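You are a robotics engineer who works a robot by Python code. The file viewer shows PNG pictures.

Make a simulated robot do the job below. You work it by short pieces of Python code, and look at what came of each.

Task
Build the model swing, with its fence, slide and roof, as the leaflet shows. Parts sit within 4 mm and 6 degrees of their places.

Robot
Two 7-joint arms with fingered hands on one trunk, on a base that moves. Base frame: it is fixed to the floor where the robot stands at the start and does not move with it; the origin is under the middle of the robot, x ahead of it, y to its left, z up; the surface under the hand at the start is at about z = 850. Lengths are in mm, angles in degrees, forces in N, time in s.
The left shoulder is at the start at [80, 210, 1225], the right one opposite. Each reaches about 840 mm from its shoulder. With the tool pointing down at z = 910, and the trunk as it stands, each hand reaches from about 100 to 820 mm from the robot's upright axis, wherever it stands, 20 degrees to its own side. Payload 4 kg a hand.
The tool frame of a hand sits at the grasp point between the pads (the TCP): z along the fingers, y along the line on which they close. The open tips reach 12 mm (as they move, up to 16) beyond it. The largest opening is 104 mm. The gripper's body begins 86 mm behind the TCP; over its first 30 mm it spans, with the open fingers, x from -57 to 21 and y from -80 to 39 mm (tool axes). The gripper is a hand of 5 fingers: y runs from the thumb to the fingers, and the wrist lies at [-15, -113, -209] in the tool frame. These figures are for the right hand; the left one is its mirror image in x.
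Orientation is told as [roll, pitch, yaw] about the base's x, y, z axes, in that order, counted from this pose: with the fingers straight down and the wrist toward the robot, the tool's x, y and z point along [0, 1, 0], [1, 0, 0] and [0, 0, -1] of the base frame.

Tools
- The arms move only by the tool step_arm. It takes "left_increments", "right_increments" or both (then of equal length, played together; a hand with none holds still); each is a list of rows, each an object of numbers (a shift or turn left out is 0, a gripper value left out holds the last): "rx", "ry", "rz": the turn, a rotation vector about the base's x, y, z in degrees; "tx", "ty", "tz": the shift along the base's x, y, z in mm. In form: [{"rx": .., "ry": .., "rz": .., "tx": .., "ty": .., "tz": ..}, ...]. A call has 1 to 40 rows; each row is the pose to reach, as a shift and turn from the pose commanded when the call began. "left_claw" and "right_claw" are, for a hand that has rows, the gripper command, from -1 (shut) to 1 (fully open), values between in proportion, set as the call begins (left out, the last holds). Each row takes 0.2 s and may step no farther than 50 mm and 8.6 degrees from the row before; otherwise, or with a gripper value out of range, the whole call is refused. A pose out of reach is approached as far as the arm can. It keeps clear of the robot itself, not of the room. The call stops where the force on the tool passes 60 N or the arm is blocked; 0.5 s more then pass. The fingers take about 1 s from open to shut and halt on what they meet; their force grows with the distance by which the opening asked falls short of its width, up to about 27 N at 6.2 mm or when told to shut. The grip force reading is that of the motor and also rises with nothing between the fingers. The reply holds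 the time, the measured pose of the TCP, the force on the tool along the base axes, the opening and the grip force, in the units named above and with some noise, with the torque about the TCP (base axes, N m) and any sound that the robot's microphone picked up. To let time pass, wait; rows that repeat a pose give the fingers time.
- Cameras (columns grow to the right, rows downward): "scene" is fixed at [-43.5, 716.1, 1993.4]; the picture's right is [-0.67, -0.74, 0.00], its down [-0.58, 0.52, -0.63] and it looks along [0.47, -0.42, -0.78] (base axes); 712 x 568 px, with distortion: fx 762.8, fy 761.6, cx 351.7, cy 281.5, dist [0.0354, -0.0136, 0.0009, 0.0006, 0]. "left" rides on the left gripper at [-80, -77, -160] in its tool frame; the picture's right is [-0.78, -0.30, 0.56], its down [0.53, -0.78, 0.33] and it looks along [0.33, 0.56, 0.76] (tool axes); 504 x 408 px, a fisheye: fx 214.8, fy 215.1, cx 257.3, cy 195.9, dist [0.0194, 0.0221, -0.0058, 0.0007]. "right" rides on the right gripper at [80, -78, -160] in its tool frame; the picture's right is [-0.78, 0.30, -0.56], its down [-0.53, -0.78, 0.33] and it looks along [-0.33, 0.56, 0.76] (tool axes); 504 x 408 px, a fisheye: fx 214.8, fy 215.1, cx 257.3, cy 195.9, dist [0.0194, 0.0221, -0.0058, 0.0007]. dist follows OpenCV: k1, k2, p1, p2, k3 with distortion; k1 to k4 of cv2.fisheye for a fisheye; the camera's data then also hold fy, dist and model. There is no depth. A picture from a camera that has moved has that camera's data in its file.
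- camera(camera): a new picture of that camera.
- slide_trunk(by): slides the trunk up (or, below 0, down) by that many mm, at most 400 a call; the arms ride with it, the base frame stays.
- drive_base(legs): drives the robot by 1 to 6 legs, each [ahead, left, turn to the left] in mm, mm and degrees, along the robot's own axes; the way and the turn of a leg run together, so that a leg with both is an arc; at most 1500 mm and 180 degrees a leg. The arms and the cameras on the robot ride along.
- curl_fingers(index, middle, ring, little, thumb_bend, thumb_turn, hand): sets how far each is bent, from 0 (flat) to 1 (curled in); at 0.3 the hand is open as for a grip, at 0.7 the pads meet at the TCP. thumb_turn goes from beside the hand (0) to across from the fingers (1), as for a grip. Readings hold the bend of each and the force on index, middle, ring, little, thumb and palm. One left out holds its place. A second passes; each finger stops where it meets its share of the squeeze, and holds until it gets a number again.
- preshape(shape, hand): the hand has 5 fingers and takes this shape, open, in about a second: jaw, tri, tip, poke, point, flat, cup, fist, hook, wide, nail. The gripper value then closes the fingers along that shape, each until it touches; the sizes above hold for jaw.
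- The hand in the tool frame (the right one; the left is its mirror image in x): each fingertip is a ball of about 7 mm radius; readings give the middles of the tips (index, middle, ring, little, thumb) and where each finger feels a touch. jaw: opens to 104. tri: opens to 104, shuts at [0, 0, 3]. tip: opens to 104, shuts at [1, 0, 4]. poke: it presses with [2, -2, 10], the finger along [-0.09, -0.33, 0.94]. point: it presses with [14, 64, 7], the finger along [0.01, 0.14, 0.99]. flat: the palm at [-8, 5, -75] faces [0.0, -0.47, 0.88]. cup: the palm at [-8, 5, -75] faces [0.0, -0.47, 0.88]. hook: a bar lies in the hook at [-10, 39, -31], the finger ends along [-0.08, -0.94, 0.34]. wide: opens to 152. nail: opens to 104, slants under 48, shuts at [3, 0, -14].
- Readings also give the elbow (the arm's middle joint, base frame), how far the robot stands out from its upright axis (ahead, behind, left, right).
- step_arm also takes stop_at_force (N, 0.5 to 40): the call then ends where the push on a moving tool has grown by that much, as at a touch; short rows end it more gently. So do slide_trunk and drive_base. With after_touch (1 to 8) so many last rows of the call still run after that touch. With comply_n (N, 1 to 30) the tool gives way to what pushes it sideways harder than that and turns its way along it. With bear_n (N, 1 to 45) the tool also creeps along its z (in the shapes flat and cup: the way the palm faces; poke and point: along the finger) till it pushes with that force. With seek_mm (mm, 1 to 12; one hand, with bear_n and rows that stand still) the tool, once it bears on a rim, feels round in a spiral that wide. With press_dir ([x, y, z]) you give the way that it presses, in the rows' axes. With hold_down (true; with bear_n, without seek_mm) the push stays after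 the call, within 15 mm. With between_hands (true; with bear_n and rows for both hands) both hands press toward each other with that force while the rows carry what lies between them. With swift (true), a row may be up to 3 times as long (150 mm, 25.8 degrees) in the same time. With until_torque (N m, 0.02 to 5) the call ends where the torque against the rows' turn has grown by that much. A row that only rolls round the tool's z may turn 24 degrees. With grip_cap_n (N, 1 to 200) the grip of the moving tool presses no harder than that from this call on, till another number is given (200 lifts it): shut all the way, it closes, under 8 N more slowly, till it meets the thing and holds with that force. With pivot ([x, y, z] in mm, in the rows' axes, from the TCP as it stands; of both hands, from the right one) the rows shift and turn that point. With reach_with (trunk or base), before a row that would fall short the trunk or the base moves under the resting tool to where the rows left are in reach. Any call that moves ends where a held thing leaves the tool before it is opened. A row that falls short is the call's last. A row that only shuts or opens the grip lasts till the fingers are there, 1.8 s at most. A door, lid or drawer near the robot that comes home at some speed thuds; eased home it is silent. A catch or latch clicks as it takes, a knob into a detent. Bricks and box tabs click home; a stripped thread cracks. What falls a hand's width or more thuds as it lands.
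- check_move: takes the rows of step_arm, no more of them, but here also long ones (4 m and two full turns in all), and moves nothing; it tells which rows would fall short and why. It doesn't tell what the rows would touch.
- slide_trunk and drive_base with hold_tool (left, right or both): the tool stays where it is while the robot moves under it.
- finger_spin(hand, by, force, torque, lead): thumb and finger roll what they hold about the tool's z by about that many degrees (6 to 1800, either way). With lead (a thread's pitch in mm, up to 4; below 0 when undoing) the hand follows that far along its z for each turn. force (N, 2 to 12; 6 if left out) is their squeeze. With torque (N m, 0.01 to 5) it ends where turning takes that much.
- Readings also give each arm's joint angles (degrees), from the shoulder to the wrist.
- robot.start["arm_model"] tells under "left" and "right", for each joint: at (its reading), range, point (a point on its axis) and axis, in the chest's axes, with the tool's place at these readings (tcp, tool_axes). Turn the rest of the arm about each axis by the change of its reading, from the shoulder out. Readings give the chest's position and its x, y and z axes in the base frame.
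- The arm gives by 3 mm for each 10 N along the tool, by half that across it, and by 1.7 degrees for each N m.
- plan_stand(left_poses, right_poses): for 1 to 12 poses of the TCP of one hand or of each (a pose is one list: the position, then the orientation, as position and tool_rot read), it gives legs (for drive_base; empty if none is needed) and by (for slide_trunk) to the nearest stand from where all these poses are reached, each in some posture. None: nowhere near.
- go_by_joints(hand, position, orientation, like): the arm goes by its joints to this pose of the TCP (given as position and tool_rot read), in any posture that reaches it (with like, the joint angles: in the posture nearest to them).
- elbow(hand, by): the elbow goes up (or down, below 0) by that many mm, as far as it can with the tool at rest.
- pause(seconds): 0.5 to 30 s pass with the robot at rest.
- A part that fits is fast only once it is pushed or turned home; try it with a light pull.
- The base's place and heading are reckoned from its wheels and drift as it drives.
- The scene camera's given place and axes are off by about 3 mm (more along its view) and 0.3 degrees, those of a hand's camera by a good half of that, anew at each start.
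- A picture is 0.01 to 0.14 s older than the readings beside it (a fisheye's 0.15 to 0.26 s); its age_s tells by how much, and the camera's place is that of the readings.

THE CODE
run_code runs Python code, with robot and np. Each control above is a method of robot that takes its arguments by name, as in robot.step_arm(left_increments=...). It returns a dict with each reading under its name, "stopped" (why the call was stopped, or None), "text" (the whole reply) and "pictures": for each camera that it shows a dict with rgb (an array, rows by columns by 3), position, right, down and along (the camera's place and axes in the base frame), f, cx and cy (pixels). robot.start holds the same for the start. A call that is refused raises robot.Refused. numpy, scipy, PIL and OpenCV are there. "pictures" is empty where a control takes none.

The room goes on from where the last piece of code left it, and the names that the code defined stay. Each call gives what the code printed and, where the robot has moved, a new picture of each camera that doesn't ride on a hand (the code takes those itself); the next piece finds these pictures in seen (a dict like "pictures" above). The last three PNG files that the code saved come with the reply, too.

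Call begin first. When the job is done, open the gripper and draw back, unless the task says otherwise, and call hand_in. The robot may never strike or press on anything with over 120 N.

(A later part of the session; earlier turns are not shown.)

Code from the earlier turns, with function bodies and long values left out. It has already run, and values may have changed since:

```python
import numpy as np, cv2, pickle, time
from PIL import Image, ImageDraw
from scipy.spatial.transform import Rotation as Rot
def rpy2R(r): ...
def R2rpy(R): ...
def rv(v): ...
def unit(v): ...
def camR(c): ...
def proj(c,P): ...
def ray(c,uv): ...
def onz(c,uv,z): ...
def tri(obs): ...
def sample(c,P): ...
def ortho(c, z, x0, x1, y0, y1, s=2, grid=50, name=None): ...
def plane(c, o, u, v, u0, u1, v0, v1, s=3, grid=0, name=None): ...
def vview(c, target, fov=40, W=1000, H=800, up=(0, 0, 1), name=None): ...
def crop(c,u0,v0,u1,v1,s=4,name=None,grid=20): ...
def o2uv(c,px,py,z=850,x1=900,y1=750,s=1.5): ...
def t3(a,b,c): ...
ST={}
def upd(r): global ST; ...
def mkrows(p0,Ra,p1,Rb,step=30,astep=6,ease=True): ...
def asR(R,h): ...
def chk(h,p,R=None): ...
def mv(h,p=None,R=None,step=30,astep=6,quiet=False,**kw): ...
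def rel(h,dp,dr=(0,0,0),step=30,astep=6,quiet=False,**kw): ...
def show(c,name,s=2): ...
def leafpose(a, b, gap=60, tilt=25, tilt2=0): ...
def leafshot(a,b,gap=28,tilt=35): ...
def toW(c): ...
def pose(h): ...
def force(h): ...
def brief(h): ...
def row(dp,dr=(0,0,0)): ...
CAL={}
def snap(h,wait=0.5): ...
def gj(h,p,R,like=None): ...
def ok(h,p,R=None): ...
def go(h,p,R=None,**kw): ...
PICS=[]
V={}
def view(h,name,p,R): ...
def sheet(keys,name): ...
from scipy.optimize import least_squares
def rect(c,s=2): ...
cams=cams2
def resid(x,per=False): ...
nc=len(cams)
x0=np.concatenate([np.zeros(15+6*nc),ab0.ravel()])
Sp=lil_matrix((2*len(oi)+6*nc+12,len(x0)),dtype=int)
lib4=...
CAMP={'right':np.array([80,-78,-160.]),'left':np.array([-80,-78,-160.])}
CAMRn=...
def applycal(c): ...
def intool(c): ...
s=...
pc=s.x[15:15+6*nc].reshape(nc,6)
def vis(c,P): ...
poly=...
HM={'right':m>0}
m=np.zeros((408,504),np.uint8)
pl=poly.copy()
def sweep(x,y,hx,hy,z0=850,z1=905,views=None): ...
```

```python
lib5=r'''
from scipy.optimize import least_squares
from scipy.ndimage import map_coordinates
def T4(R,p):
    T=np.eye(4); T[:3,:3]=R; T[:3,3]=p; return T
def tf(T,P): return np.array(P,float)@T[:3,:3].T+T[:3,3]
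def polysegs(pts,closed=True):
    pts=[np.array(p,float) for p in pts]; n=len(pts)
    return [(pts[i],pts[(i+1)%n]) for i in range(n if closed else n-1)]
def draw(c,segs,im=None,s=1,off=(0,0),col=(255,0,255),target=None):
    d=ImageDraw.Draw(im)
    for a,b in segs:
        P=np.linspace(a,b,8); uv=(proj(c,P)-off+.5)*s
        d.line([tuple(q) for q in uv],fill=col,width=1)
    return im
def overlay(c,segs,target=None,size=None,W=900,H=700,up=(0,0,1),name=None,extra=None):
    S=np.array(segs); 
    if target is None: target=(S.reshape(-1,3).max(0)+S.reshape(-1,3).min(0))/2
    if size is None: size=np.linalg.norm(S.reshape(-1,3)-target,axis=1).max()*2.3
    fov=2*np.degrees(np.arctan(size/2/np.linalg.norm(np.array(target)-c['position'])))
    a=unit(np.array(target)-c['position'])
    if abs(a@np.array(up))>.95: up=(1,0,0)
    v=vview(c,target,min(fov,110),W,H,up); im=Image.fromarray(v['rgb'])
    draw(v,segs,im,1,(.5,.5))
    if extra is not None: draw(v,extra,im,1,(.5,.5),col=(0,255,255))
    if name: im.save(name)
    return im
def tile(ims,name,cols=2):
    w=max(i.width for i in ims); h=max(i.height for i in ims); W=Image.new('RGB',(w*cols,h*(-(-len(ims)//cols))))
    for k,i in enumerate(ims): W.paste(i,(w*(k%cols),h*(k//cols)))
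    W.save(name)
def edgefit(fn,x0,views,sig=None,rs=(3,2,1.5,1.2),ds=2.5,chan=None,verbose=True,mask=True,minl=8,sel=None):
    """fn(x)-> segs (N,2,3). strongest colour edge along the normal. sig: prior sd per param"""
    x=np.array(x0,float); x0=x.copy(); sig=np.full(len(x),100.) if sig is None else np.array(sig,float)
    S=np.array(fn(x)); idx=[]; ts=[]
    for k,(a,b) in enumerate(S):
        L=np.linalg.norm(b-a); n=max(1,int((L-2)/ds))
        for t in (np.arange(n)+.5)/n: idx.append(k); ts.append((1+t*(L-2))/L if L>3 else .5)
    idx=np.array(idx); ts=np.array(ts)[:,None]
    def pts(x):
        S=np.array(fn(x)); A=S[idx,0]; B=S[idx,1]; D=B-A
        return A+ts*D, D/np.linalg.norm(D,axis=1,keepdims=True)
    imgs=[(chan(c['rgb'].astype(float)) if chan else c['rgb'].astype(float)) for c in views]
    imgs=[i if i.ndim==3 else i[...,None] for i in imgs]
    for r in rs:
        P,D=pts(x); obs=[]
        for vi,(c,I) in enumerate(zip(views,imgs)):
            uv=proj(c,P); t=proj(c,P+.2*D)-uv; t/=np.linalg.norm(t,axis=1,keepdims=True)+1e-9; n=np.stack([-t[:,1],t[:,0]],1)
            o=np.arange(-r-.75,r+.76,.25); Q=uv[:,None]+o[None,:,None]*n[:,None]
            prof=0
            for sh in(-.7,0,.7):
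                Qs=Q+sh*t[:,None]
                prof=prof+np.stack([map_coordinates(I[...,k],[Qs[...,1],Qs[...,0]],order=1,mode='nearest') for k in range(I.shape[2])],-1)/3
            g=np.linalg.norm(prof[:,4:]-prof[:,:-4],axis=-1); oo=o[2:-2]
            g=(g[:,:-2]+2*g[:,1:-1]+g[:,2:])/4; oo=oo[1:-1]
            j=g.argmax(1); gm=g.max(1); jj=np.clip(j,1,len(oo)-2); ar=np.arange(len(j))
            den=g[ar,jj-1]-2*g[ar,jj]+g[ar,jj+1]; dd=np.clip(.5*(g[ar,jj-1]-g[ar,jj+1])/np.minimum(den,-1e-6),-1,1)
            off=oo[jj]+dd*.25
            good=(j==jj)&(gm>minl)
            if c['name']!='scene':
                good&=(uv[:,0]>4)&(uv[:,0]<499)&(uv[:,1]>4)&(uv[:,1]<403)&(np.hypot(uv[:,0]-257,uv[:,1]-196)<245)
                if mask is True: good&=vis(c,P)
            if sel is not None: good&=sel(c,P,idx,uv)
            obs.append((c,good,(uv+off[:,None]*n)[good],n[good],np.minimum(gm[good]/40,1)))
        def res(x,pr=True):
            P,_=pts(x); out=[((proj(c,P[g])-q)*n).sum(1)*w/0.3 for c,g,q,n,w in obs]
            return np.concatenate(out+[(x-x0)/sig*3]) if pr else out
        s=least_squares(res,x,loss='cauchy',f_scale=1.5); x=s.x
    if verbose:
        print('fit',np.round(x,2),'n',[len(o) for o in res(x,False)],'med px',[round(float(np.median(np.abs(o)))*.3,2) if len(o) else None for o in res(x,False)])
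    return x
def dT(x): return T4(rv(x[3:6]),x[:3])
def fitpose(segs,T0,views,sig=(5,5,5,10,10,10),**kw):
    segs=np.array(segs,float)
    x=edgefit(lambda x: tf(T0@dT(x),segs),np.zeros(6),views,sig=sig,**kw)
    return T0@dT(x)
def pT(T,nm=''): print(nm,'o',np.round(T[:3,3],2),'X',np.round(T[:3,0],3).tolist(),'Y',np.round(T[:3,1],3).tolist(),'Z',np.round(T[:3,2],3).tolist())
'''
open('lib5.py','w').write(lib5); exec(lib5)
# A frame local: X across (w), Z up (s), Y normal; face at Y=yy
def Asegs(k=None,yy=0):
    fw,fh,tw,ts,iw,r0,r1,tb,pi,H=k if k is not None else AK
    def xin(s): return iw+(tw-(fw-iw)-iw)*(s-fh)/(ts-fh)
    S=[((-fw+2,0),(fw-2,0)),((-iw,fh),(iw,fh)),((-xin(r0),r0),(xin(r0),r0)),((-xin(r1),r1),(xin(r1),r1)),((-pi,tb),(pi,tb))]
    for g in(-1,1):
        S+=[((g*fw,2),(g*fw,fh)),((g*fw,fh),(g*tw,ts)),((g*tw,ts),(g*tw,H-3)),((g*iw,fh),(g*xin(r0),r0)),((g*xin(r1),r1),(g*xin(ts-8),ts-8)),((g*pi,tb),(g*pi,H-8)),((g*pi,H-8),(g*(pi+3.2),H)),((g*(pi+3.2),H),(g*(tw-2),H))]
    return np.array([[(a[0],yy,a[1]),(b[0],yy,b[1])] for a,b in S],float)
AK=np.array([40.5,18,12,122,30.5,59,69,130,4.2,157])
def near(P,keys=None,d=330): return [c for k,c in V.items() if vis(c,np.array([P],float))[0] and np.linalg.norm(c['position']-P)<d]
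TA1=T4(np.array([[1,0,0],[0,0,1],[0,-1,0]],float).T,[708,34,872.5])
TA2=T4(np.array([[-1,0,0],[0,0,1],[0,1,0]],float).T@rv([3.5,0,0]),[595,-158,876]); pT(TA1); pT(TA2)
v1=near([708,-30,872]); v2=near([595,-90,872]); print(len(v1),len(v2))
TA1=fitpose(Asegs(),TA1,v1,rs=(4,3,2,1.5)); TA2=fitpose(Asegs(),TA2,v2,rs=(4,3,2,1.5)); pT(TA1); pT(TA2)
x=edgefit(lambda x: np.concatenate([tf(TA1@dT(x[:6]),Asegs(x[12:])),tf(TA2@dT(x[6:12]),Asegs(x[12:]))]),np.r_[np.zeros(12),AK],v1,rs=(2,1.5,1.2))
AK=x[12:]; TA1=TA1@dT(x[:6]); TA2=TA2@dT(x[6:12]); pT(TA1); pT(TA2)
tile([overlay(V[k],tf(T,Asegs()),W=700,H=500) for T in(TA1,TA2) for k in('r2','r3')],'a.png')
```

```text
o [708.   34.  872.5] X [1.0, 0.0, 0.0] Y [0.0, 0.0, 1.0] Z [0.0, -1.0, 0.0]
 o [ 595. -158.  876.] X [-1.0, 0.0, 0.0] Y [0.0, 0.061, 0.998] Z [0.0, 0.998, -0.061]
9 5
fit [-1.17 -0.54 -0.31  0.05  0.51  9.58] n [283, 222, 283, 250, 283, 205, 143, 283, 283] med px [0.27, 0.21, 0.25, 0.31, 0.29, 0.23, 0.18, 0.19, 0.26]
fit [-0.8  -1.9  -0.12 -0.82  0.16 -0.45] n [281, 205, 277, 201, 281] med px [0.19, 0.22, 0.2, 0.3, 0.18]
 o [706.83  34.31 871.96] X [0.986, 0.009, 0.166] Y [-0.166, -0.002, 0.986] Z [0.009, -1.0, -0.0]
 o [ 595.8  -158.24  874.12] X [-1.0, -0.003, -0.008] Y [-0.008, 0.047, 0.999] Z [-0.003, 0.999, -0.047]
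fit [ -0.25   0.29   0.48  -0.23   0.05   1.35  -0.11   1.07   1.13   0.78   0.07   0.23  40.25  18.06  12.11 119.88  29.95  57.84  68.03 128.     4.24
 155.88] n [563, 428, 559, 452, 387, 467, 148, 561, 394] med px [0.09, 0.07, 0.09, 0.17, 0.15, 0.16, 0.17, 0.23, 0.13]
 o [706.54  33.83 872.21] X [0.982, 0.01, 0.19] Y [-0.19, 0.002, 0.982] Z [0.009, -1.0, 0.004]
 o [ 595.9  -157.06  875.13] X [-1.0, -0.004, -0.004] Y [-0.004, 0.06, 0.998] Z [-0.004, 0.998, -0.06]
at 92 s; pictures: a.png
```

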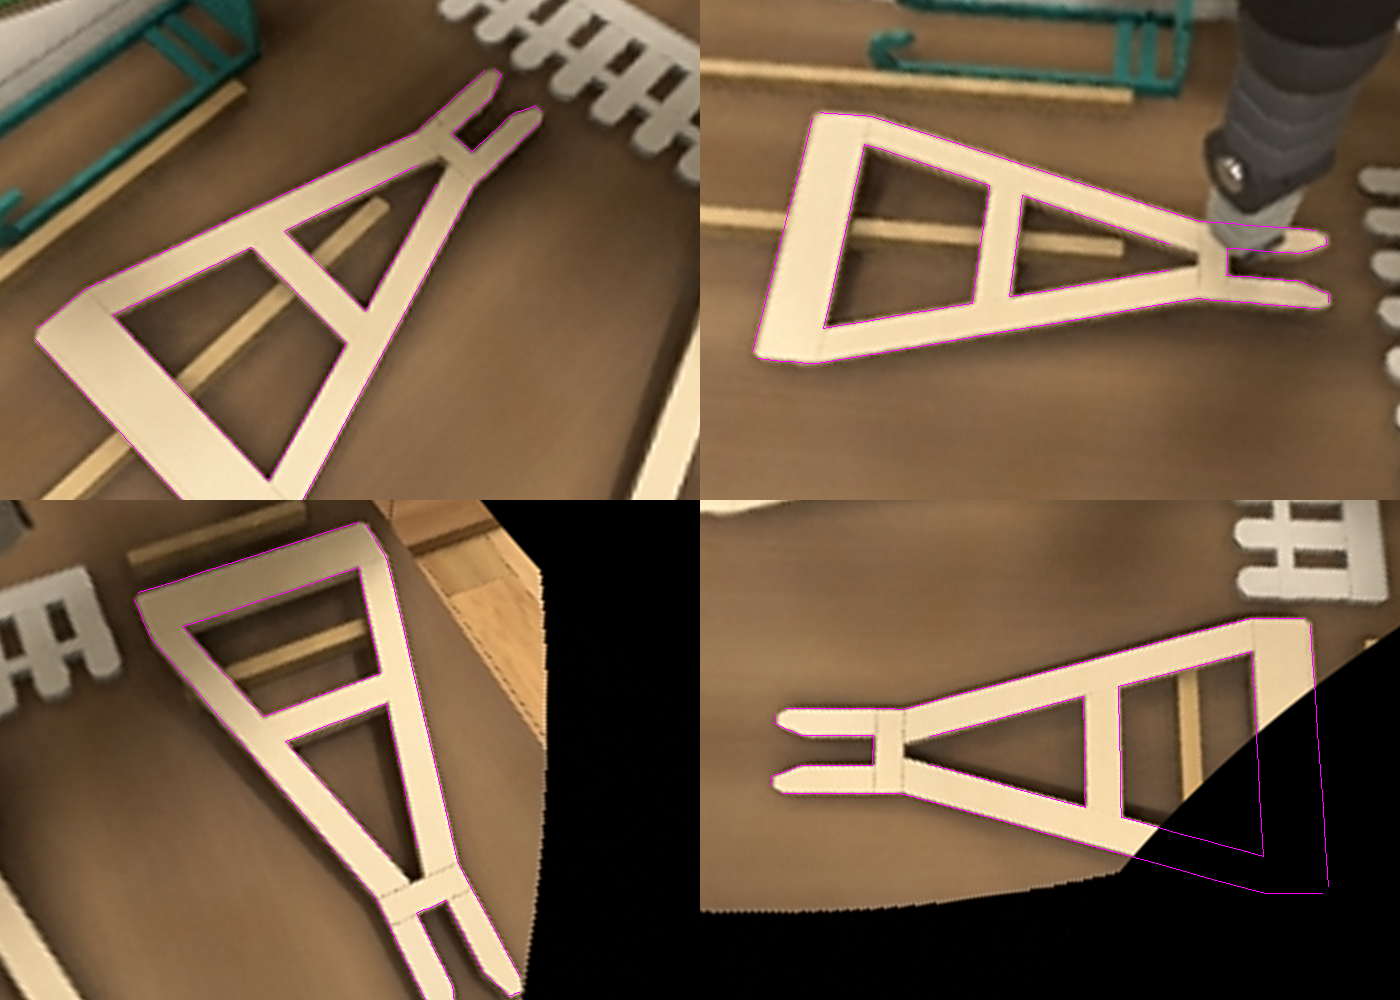

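```python
AK=np.array([40.1,18,12,120,30,58,68,128,4.3,156])
def rectsegs(hx,hy,z=0,cx=0,cy=0): return polysegs([(cx-hx,cy-hy,z),(cx+hx,cy-hy,z),(cx+hx,cy+hy,z),(cx-hx,cy+hy,z)])
def basemodel(x):
    ox,oy,yaw,zs,zf,zp,sl,sw,wall,fx,fl,fw,dyS,dyF,px0,px1,py0,py1=x
    S=[]
    for cy in(-dyS,dyS):
        S+=rectsegs(sl,sw,zs,0,cy)+rectsegs(sl+wall,sw+wall,zs,0,cy)
    S+=rectsegs(fw,fl,zf,fx,dyF)+rectsegs(fw+wall,fl+wall,zf,fx,dyF)
    S+=polysegs([(px0,py0,zp),(px1,py0,zp),(px1,py1,zp),(px0,py1,zp)])
    return tf(T4(rv([0,0,yaw]),[ox,oy,0]),np.array(S))
xb=np.array([745.5,351,0.5,886,882,872,41,2.6,4,51,55,2.4,75,0,-65,63,-208,100.])
vb=[V[k] for k in ['r6','r7','r8','l0','l1','l2','l3','l4','l5','l6','l7']]
tile([overlay(V[k],basemodel(xb),W=800,H=600,size=330) for k in('r7','l2','l3','l5')],'a.png')
def fencesegs(k=None,yy=0):
    hw,b,r0,r1,H,pw=k if k is not None else FK
    S=[((-hw+1,0),(hw-1,0)),((-hw,1),(-hw,H-5)),((hw,1),(hw,H-5))]
    pit=(2*hw-pw)/6
    for i in range(6):
        a=-hw+pw+i*pit; c=a+pit-pw
        S+=[((a,b),(c,b)),((a,r0),(c,r0)),((a,r1),(c,r1)),((a,b),(a,r0)),((c,b),(c,r0)),((a,r1),(a,H-5)),((c,r1),(c,H-5))]
    for i in range(7):
        a=-hw+pw/2+i*pit; S+=[((a-1.5,H),(a+1.5,H))]
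    return np.array([[(a[0],yy,a[1]),(b[0],yy,b[1])] for a,b in S],float)
FK=np.array([54.5,12,30.5,36.5,49.5,10.])
TF=T4(np.array([[-1,0,0],[0,0,1],[0,1,0]],float).T@rv([0,1,0]),[702.5,-187.5,864]); pT(TF)
vf=[V[k] for k in['r0','r1','r2','r3','l9']]
TF=fitpose(fencesegs(),TF,vf); pT(TF)
x=edgefit(lambda x: tf(TF@dT(x[:6]),fencesegs(x[6:])),np.r_[np.zeros(6),FK],vf,rs=(2,1.5,1.2)); TF=TF@dT(x[:6]); FK=x[6:]; pT(TF)
tile([overlay(V[k],tf(TF,fencesegs()),W=700,H=500) for k in('r0','r1','r2','r3')],'b.png')
```

```text
o [ 702.5 -187.5  864. ] X [-1.0, -0.017, 0.0] Y [0.0, 0.0, 1.0] Z [-0.017, 1.0, 0.0]
fit [-0.05 -0.08 -0.09 -0.41  0.27 -0.29] n [168, 195, 194, 195, 195] med px [0.15, 0.14, 0.12, 0.17, 0.13]
 o [ 702.55 -187.59  863.92] X [-1.0, -0.022, -0.005] Y [-0.005, -0.007, 1.0] Z [-0.022, 1.0, 0.007]
fit [ 0.   -0.08 -0.11 -0.05 -0.07  0.17 54.74 12.75 30.57 36.36 49.7  10.43] n [168, 194, 193, 194, 194] med px [0.11, 0.08, 0.1, 0.12, 0.11]
 o [ 702.55 -187.7   863.84] X [-1.0, -0.021, -0.002] Y [-0.002, -0.008, 1.0] Z [-0.021, 1.0, 0.008]
at 92 s; pictures: a.png, b.png
```

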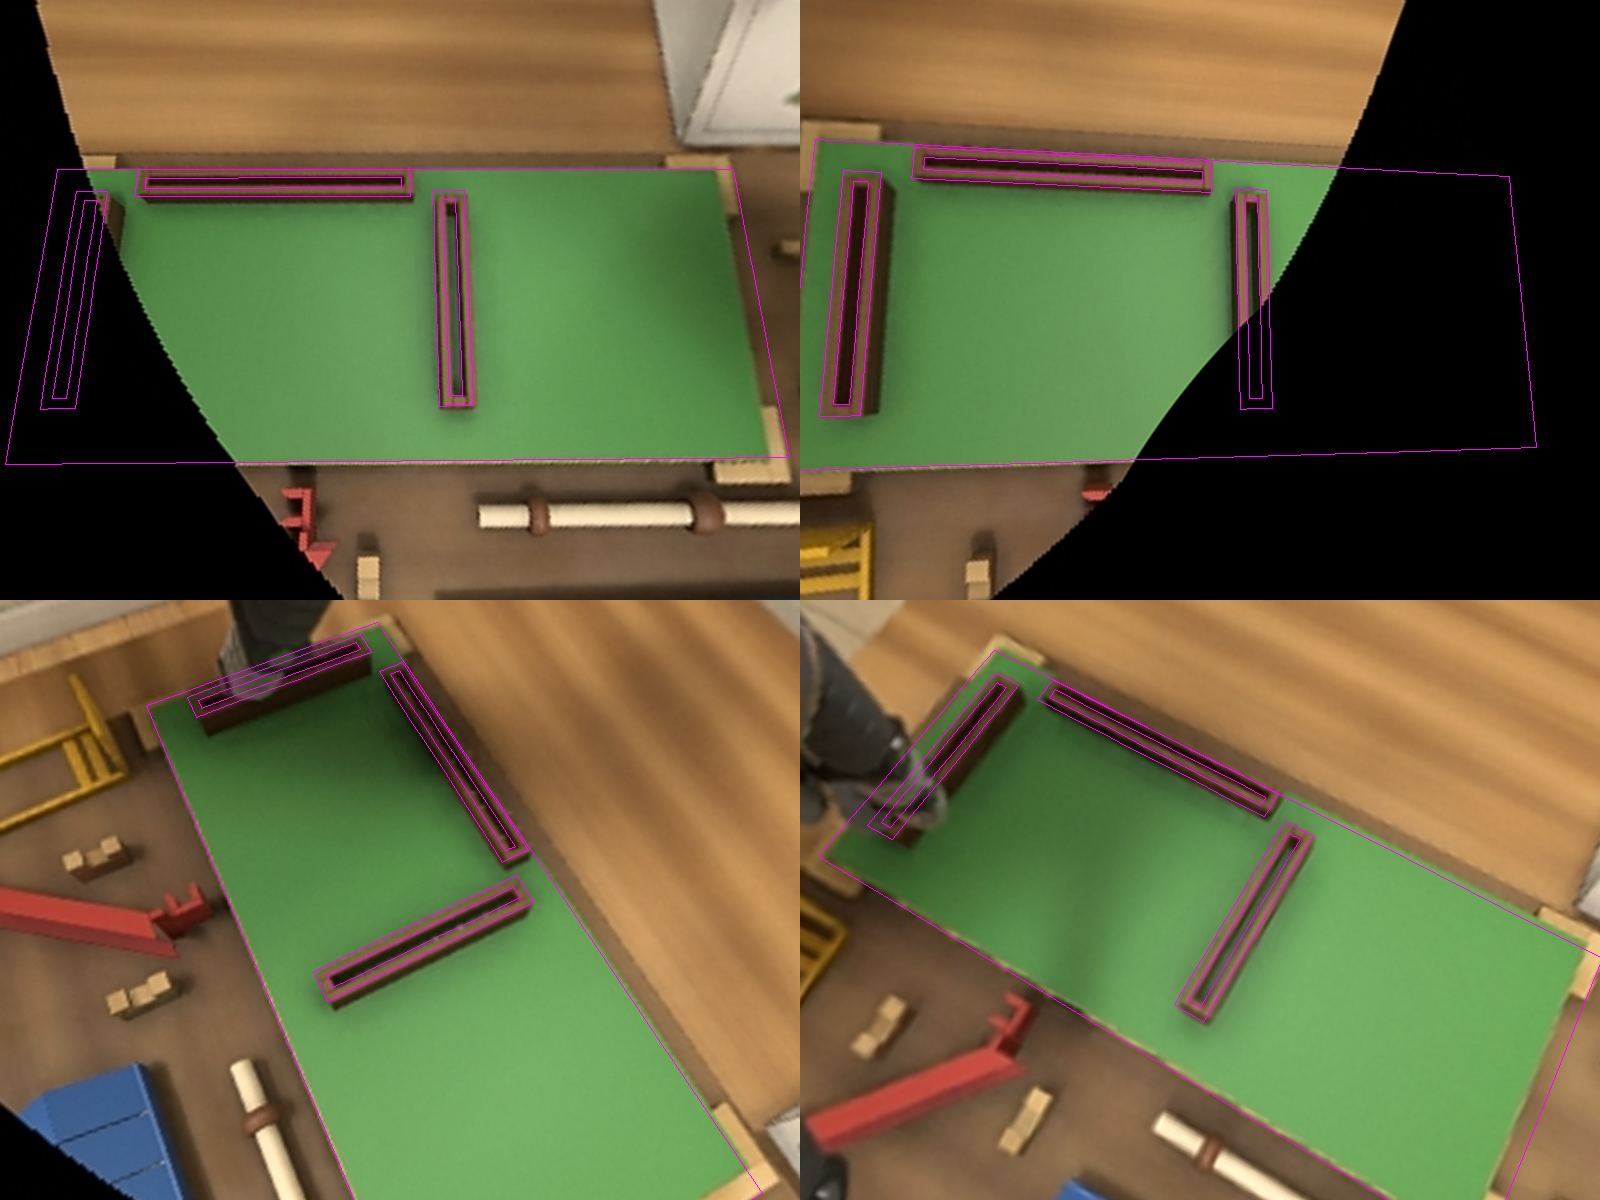

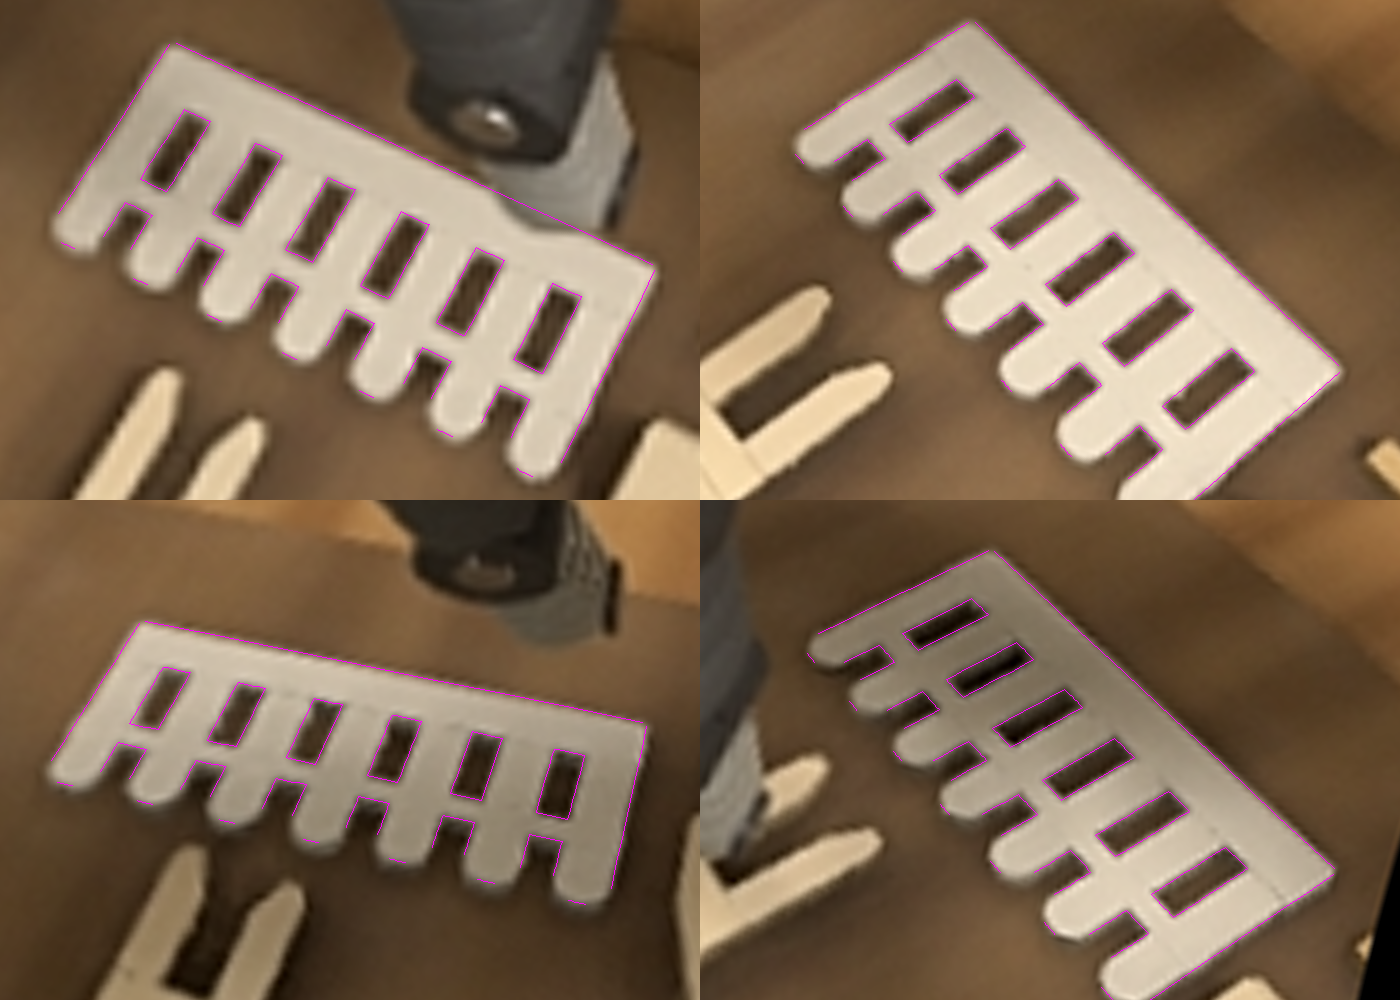

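```python
xb[15]=64; xb[16]=-205; xb[17]=100
xb2=edgefit(basemodel,xb,vb,rs=(2,1.5,1.2,1.0),minl=5)
xb=xb2
print(dict(zip('ox,oy,yaw,zs,zf,zp,sl,sw,wall,fx,fl,fw,dyS,dyF,px0,px1,py0,py1'.split(','),np.round(xb,2))))
ims=[]
for k,t in [('l1',(610,365,875)),('l4',(620,360,875)),('r8',(610,365,875)),('l3',(640,360,875))]:
    ims.append(Image.fromarray(vview(V[k],t,45,800,600,up=(0,0,1) if k!='l1' else (1,0,0))['rgb']))
tile(ims,'a.png')
ims=[]
for k,t in [('r3',(805,-30,870)),('r5',(805,-30,870)),('r1',(805,-30,870)),('l7',(805,-30,870))]:
    ims.append(Image.fromarray(vview(V[k],t,32,800,600)['rgb']))
tile(ims,'b.png')
ims=[]
for k,t in [('r3',(620,130,870)),('l4',(620,260,870)),('r6',(630,190,870)),('r8',(630,190,870))]:
    ims.append(Image.fromarray(vview(V[k],t,40 if k in('r3','l4') else 70,800,600,up=(0,0,1) if k in('r3','l4') else (1,0,0))['rgb']))
tile(ims,'c.png')
```

```text
fit [ 745.34  350.92    0.61  885.44  882.49  872.3    40.24    2.64    3.98   52.36   55.3     2.17   75.2    -0.34  -65.61   64.17 -202.99   99.18] n [302, 402, 580, 646, 625, 530, 542, 590, 302, 274, 553] med px [0.17, 0.21, 0.2, 0.12, 0.31, 0.09, 0.16, 0.14, 0.28, 0.19, 0.23]
{'ox': np.float64(745.34), 'oy': np.float64(350.92), 'yaw': np.float64(0.61), 'zs': np.float64(885.44), 'zf': np.float64(882.49), 'zp': np.float64(872.3), 'sl': np.float64(40.24), 'sw': np.float64(2.64), 'wall': np.float64(3.98), 'fx': np.float64(52.36), 'fl': np.float64(55.3), 'fw': np.float64(2.17), 'dyS': np.float64(75.2), 'dyF': np.float64(-0.34), 'px0': np.float64(-65.61), 'px1': np.float64(64.17), 'py0': np.float64(-202.99), 'py1': np.float64(99.18)}
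at 92 s; pictures: a.png, b.png, c.png
```

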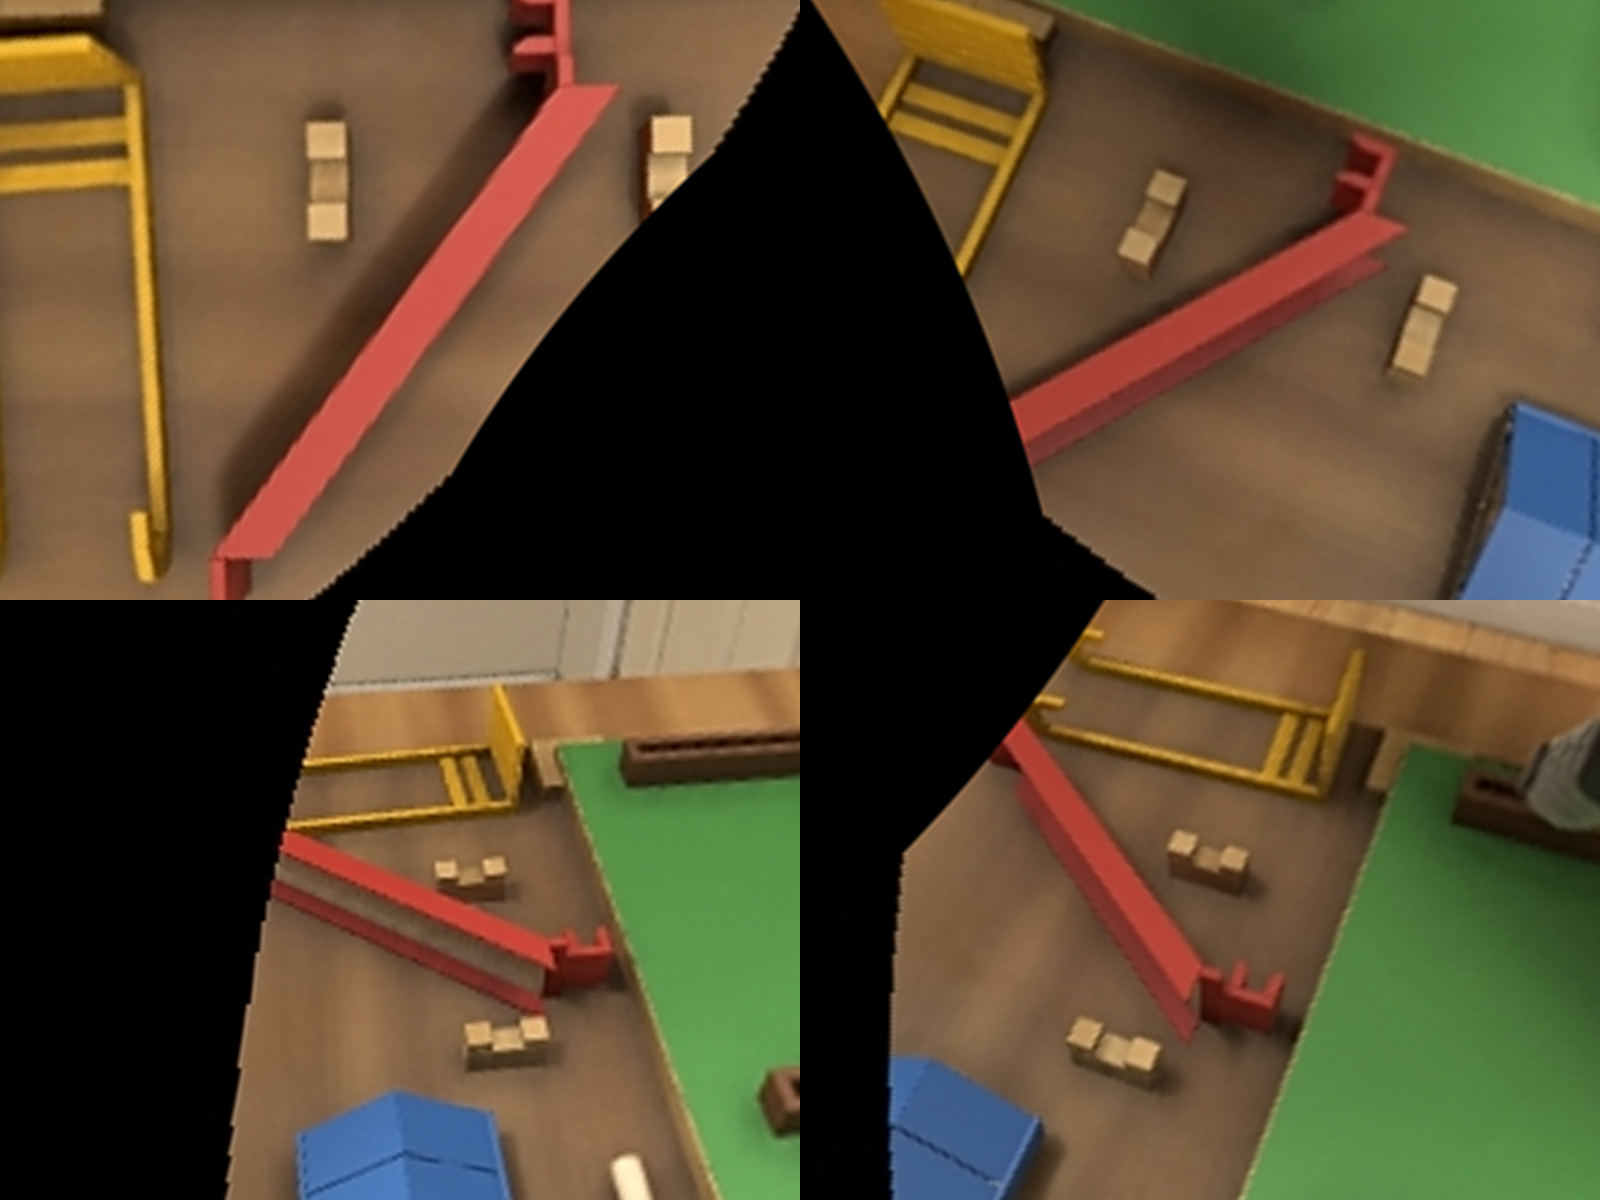

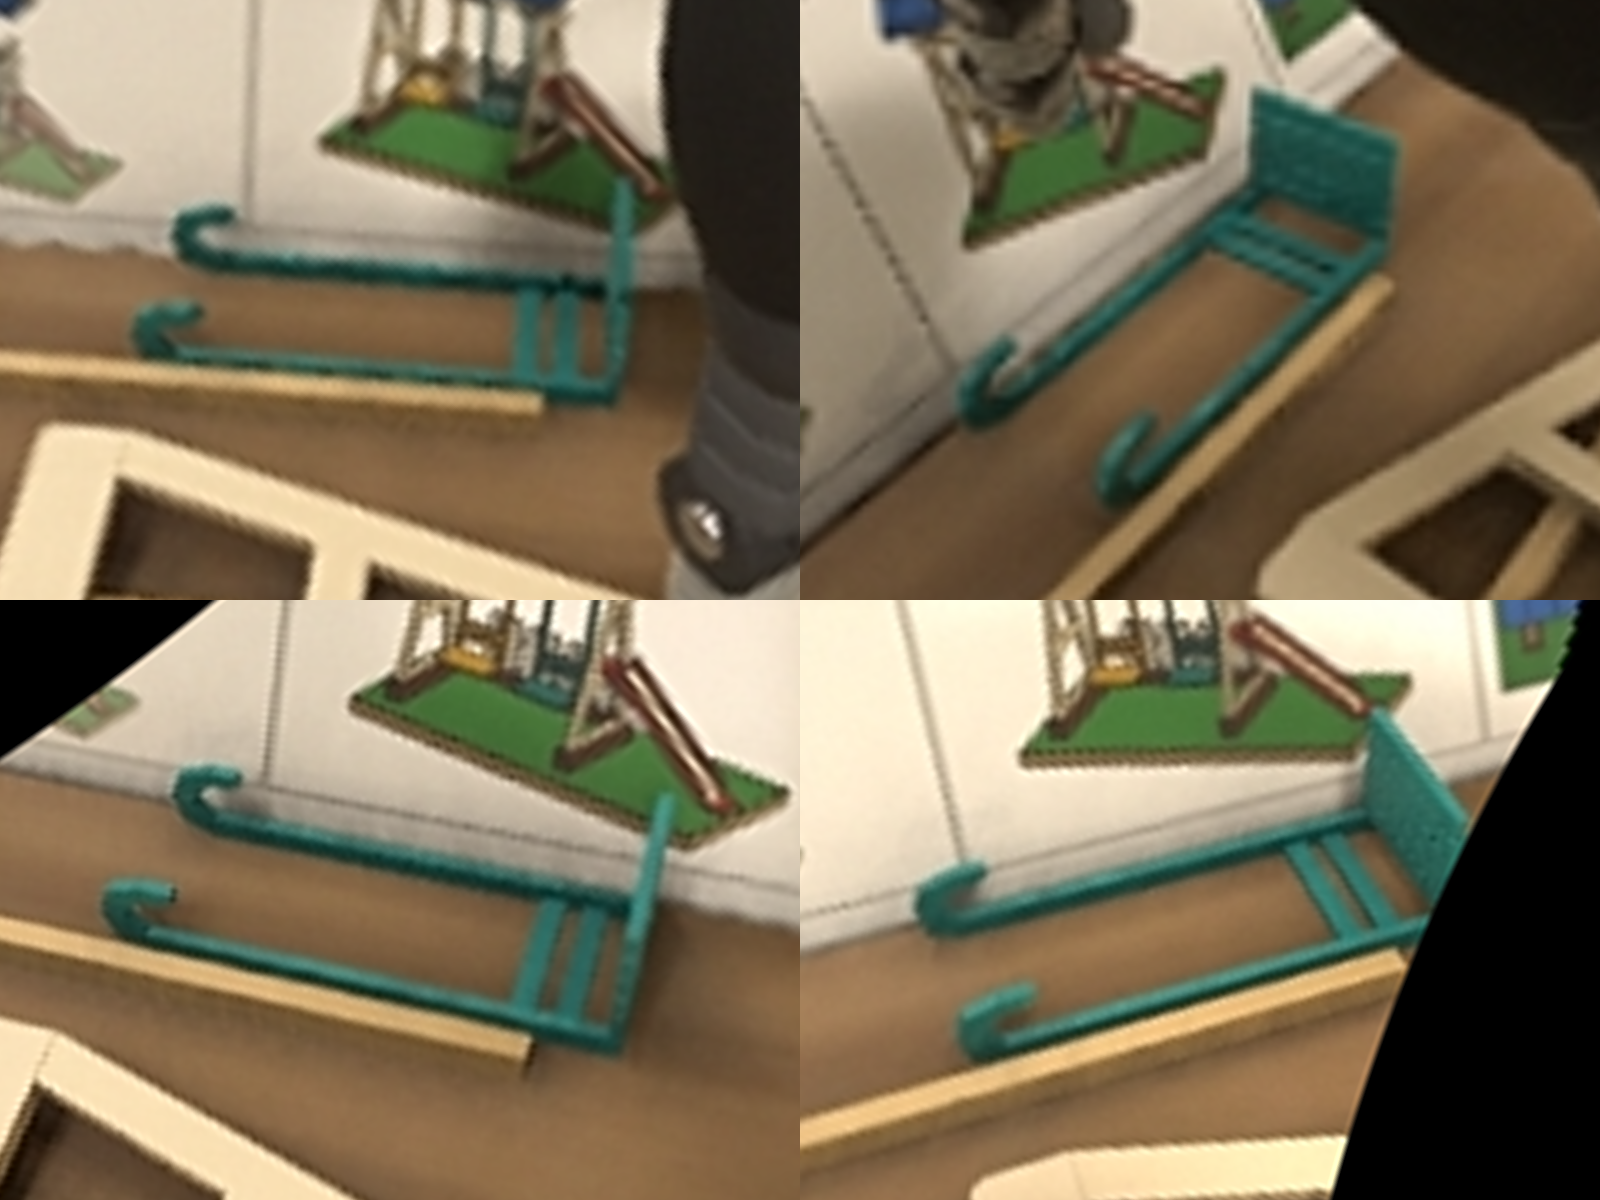

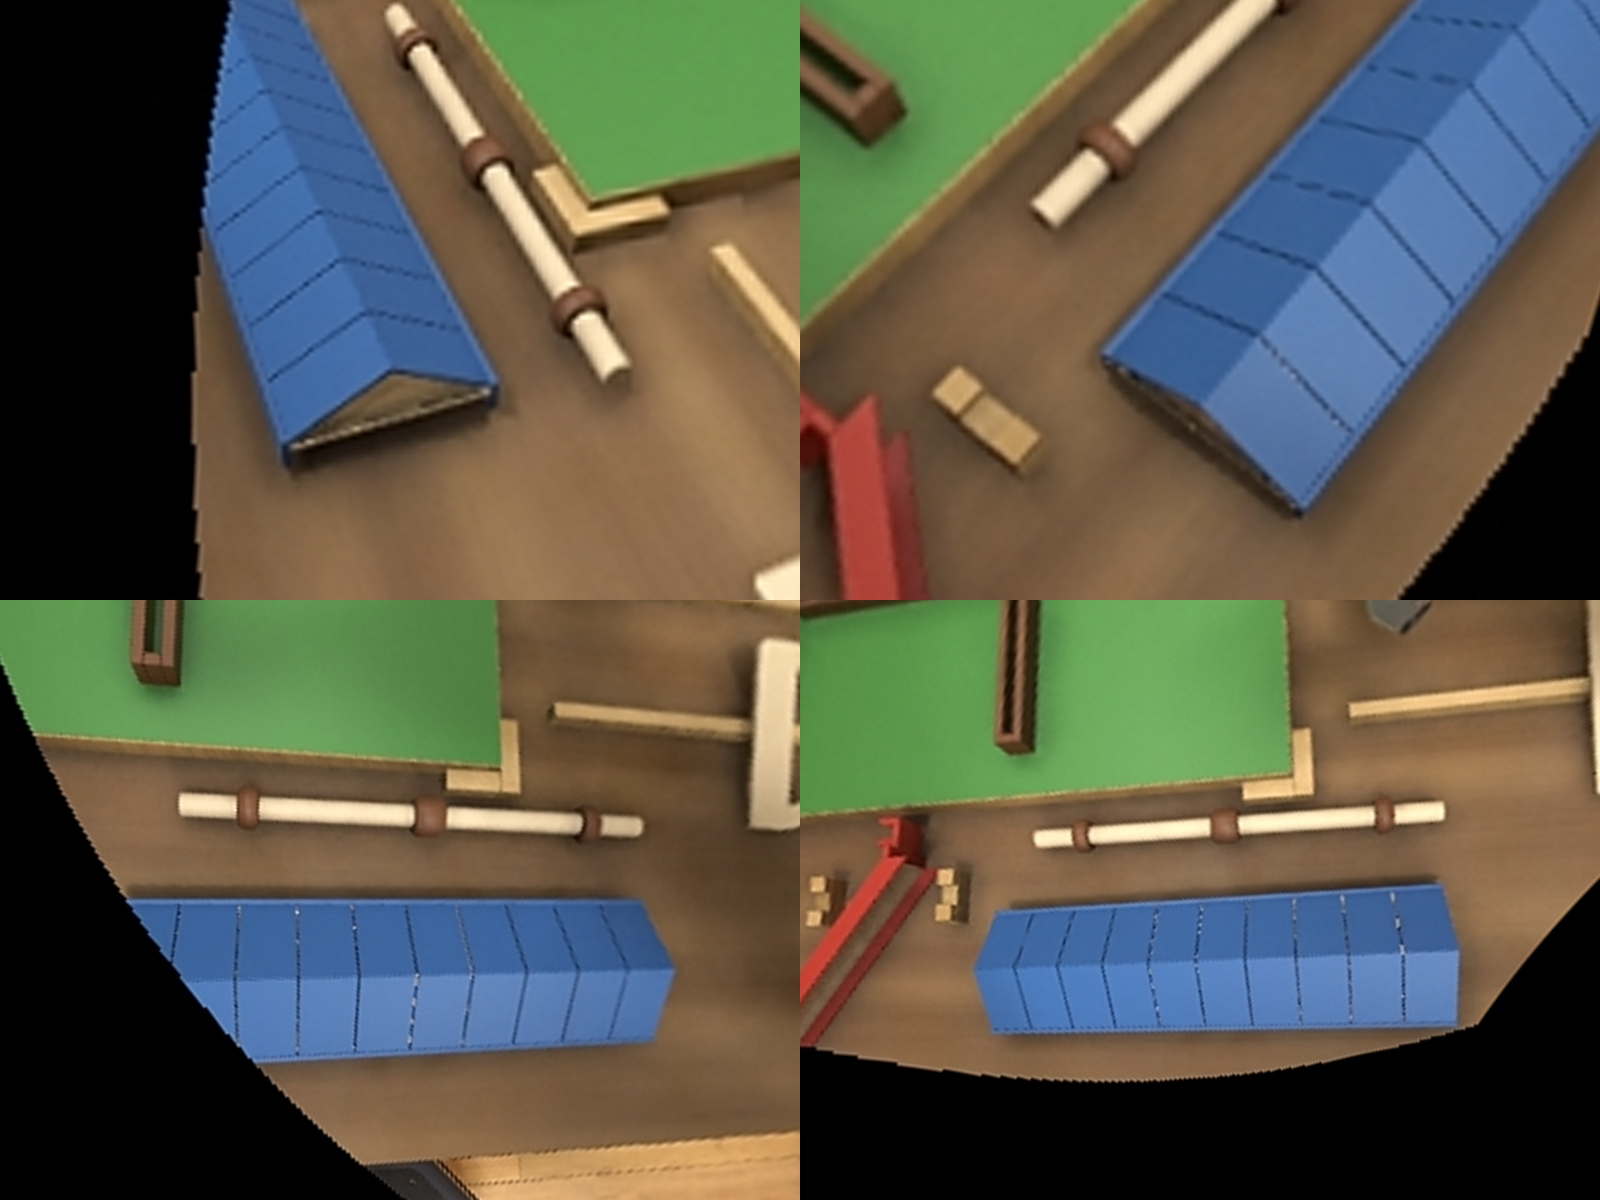

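```python
print(chk('right',[600,20,1050],[0,0,0]))
print(chk('left',[660,110,1000],[-70,0,0]))
go('right',[600,20,1050],[0,0,0])
go('left',[680,230,1020],[-90,0,20])
def claw(h,v,n=3,**kw):
    r=upd(robot.step_arm(**{h+'_increments':[row([0,0,0])]*n,h+'_claw':float(v)},**kw)); return r
def w2c(w): return w/104*2-1
def fing(h): print('w',ST[h+'_gripper_width'],'g',ST[h+'_grasp_force'],'tips',ST[h+'_fingertips'],'ff',ST[h+'_finger forces'],'bend',ST[h+'_bend'])
c=snap('left'); show(c,'a.png')
```

```text
every row is in reach
right fingertips at the last pose, as now bent (base frame): [[649.0, 116.0, 1046.0], [652.0, 99.0, 1045.0], [655.0, 83.0, 1049.0], [655.0, 67.0, 1068.0], [534.0, 93.0, 1048.0]]
every row is in reach
left fingertips at the last pose, as now bent (base frame): [[696.0, 203.0, 1005.0], [697.0, 208.0, 989.0], [697.0, 217.0, 974.0], [690.0, 239.0, 967.0], [580.0, 189.0, 1000.0]]
right t 94.9 p [ 601.3   18.5 1050. ] rot [-0.1  0.2 -0.1] F [0.4 0.  0. ] w 103.5 g 0.2 stop None
left t 98.8 p [ 681.3  227.9 1020.3] rot [-90.1  -0.2  20.1] F [-0.8  0.1  0.5] w 103.7 g 0.1 stop None
at 99 s; pictures: scene, a.png
```

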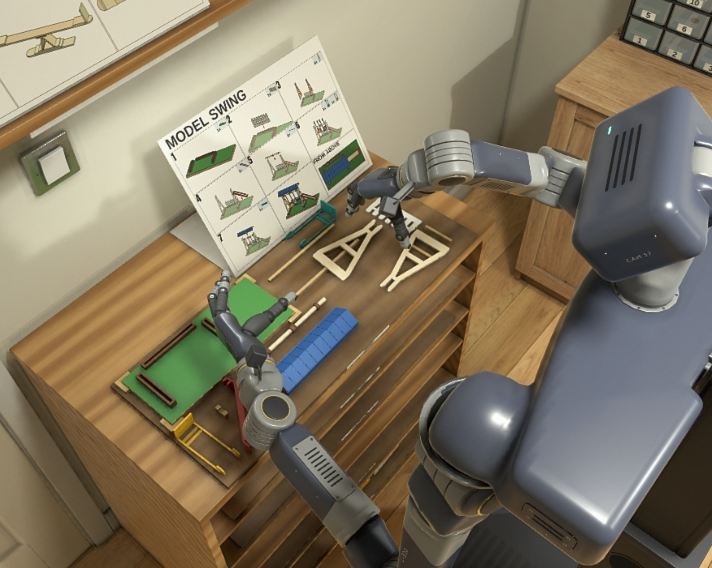

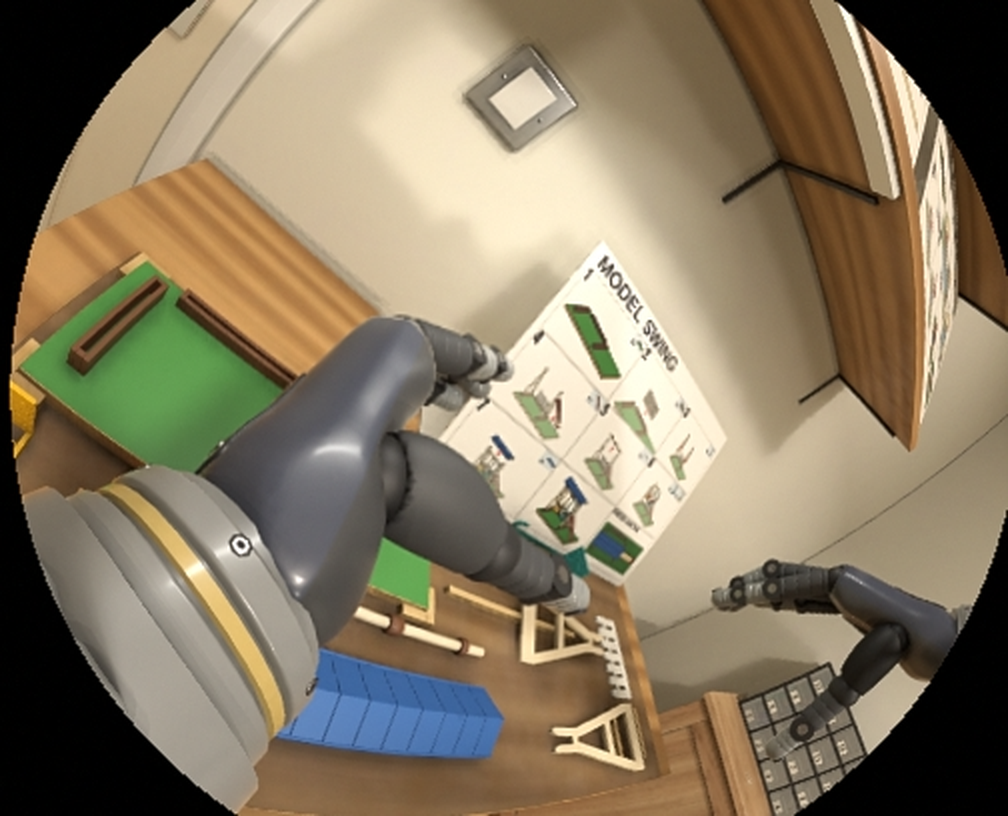

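```python
go('right',[590,130,1080],[0,0,0])
def sideview(c,h='right',s=5,r=(-75,85,-25,110)):
    p,R=pose(h)
    return plane(c,p,R[:,1],-R[:,2],*r,s=s,grid=10)
ims=[]
upd(robot.preshape(shape='nail',hand='right')); fing('right')
for w in (60,48,30,4):
    claw('right',w2c(w),5); print(w); fing('right'); ims.append(sideview(snap('left',0.5)))
tile(ims,'a.png')
ims=[]
upd(robot.preshape(shape='tri',hand='right')); fing('right')
for w in (50,24,4):
    claw('right',w2c(w),5); print(w); fing('right'); ims.append(sideview(snap('left',0.5)))
upd(robot.preshape(shape='tip',hand='right')); fing('right')
for w in (4,):
    claw('right',w2c(w),5); print(w); fing('right'); ims.append(sideview(snap('left',0.5)))
tile(ims,'b.png')
```

```text
right t 100.7 p [ 587.5  131.1 1081.1] rot [-0.1 -0.2  0.2] F [-0.3  0.2 -0.9] w 103.5 g 0.0 stop None
w 97.9 g 0.1 tips [[0.3, 57.6, 1.7], [-8.5, -3.6, -41.9], [-25.1, -6.2, -52.3], [-36.0, -8.8, -56.2], [-0.4, -59.5, 2.1]] ff [0.0, 0.1, 0.0, 0.0, 0.1, 0.0] bend [0.31, 0.9, 0.93, 0.92, 0.33, 0.97]
60
w 60.1 g 0.1 tips [[0.3, 37.4, -5.0], [-8.7, -4.6, -47.1], [-25.1, -6.9, -55.5], [-35.3, -9.3, -62.0], [0.7, -37.3, -5.3]] ff [0.0, 0.1, 0.0, 0.0, 0.0, 0.0] bend [0.5, 0.93, 0.95, 0.96, 0.38, 1.0]
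48
w 48.3 g 0.1 tips [[1.4, 30.8, -14.0], [-8.7, -4.6, -47.1], [-24.9, -8.0, -55.2], [-35.3, -9.3, -62.0], [1.4, -31.7, -14.2]] ff [0.1, 0.1, 0.1, 0.1, 0.1, 0.1] bend [0.6, 0.93, 0.95, 0.96, 0.38, 1.0]
30
w 30.5 g 0.0 tips [[2.3, 22.1, -14.0], [-8.7, -4.6, -47.1], [-24.9, -8.0, -55.2], [-35.3, -9.3, -62.0], [0.7, -23.1, -14.9]] ff [0.0, 0.1, 0.1, 0.0, 0.0, 0.1] bend [0.7, 0.93, 0.95, 0.96, 0.5, 1.0]
4
w 3.0 g 0.1 tips [[4.5, 8.6, -13.1], [-8.7, -4.6, -47.1], [-25.0, -7.1, -54.5], [-37.2, -8.2, -61.7], [2.2, -10.7, -15.4]] ff [0.1, 0.0, 0.1, 0.0, 0.0, 0.0] bend [0.75, 0.93, 0.95, 0.96, 0.5, 1.0]
w 96.9 g 0.0 tips [[7.9, 56.4, 3.2], [-8.3, 54.5, 5.1], [-25.0, -7.1, -54.5], [-37.2, -8.2, -61.7], [1.2, -57.9, 1.6]] ff [0.0, 0.0, 0.0, 0.0, 0.0, 0.0] bend [0.31, 0.34, 0.95, 0.96, 0.33, 0.97]
50
w 49.0 g 0.1 tips [[9.0, 31.6, 4.0], [-8.9, 31.0, 4.4], [-25.0, -7.1, -54.5], [-36.7, -7.6, -62.5], [-0.7, -32.9, 3.0]] ff [0.0, 0.0, 0.0, 0.0, 0.1, 0.0] bend [0.51, 0.51, 0.95, 0.96, 0.51, 1.0]
24
w 23.6 g 0.1 tips [[8.4, 19.0, 4.3], [-8.5, 18.5, 3.7], [-25.0, -7.1, -54.5], [-37.5, -7.9, -61.7], [-0.3, -20.7, 2.8]] ff [0.0, 0.1, 0.0, 0.0, 0.1, 0.0] bend [0.61, 0.61, 0.95, 0.96, 0.61, 1.0]
4
w 4.1 g 0.1 tips [[9.9, 9.4, 4.4], [-8.7, 9.0, 5.0], [-24.8, -6.9, -57.5], [-36.2, -7.5, -63.5], [0.5, -10.6, 3.0]] ff [0.1, 0.1, 0.0, 0.0, 0.0, 0.1] bend [0.69, 0.69, 0.96, 0.97, 0.69, 1.0]
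w 99.7 g 0.1 tips [[2.2, 56.2, 3.3], [-9.6, -5.1, -45.1], [-25.1, -6.7, -56.7], [-36.0, -8.3, -62.8], [-0.3, -58.2, 1.9]] ff [0.0, 0.1, 0.0, 0.0, 0.0, 0.0] bend [0.32, 0.92, 0.95, 0.96, 0.32, 0.98]
4
w 3.5 g 0.1 tips [[0.5, 9.2, 5.2], [-9.3, -4.0, -46.6], [-25.1, -6.7, -56.7], [-36.0, -8.3, -62.8], [-0.1, -9.5, 2.9]] ff [0.1, 0.1, 0.0, 0.0, 0.1, 0.0] bend [0.67, 0.93, 0.95, 0.96, 0.69, 1.0]
at 125 s; pictures: scene, a.png, b.png
```

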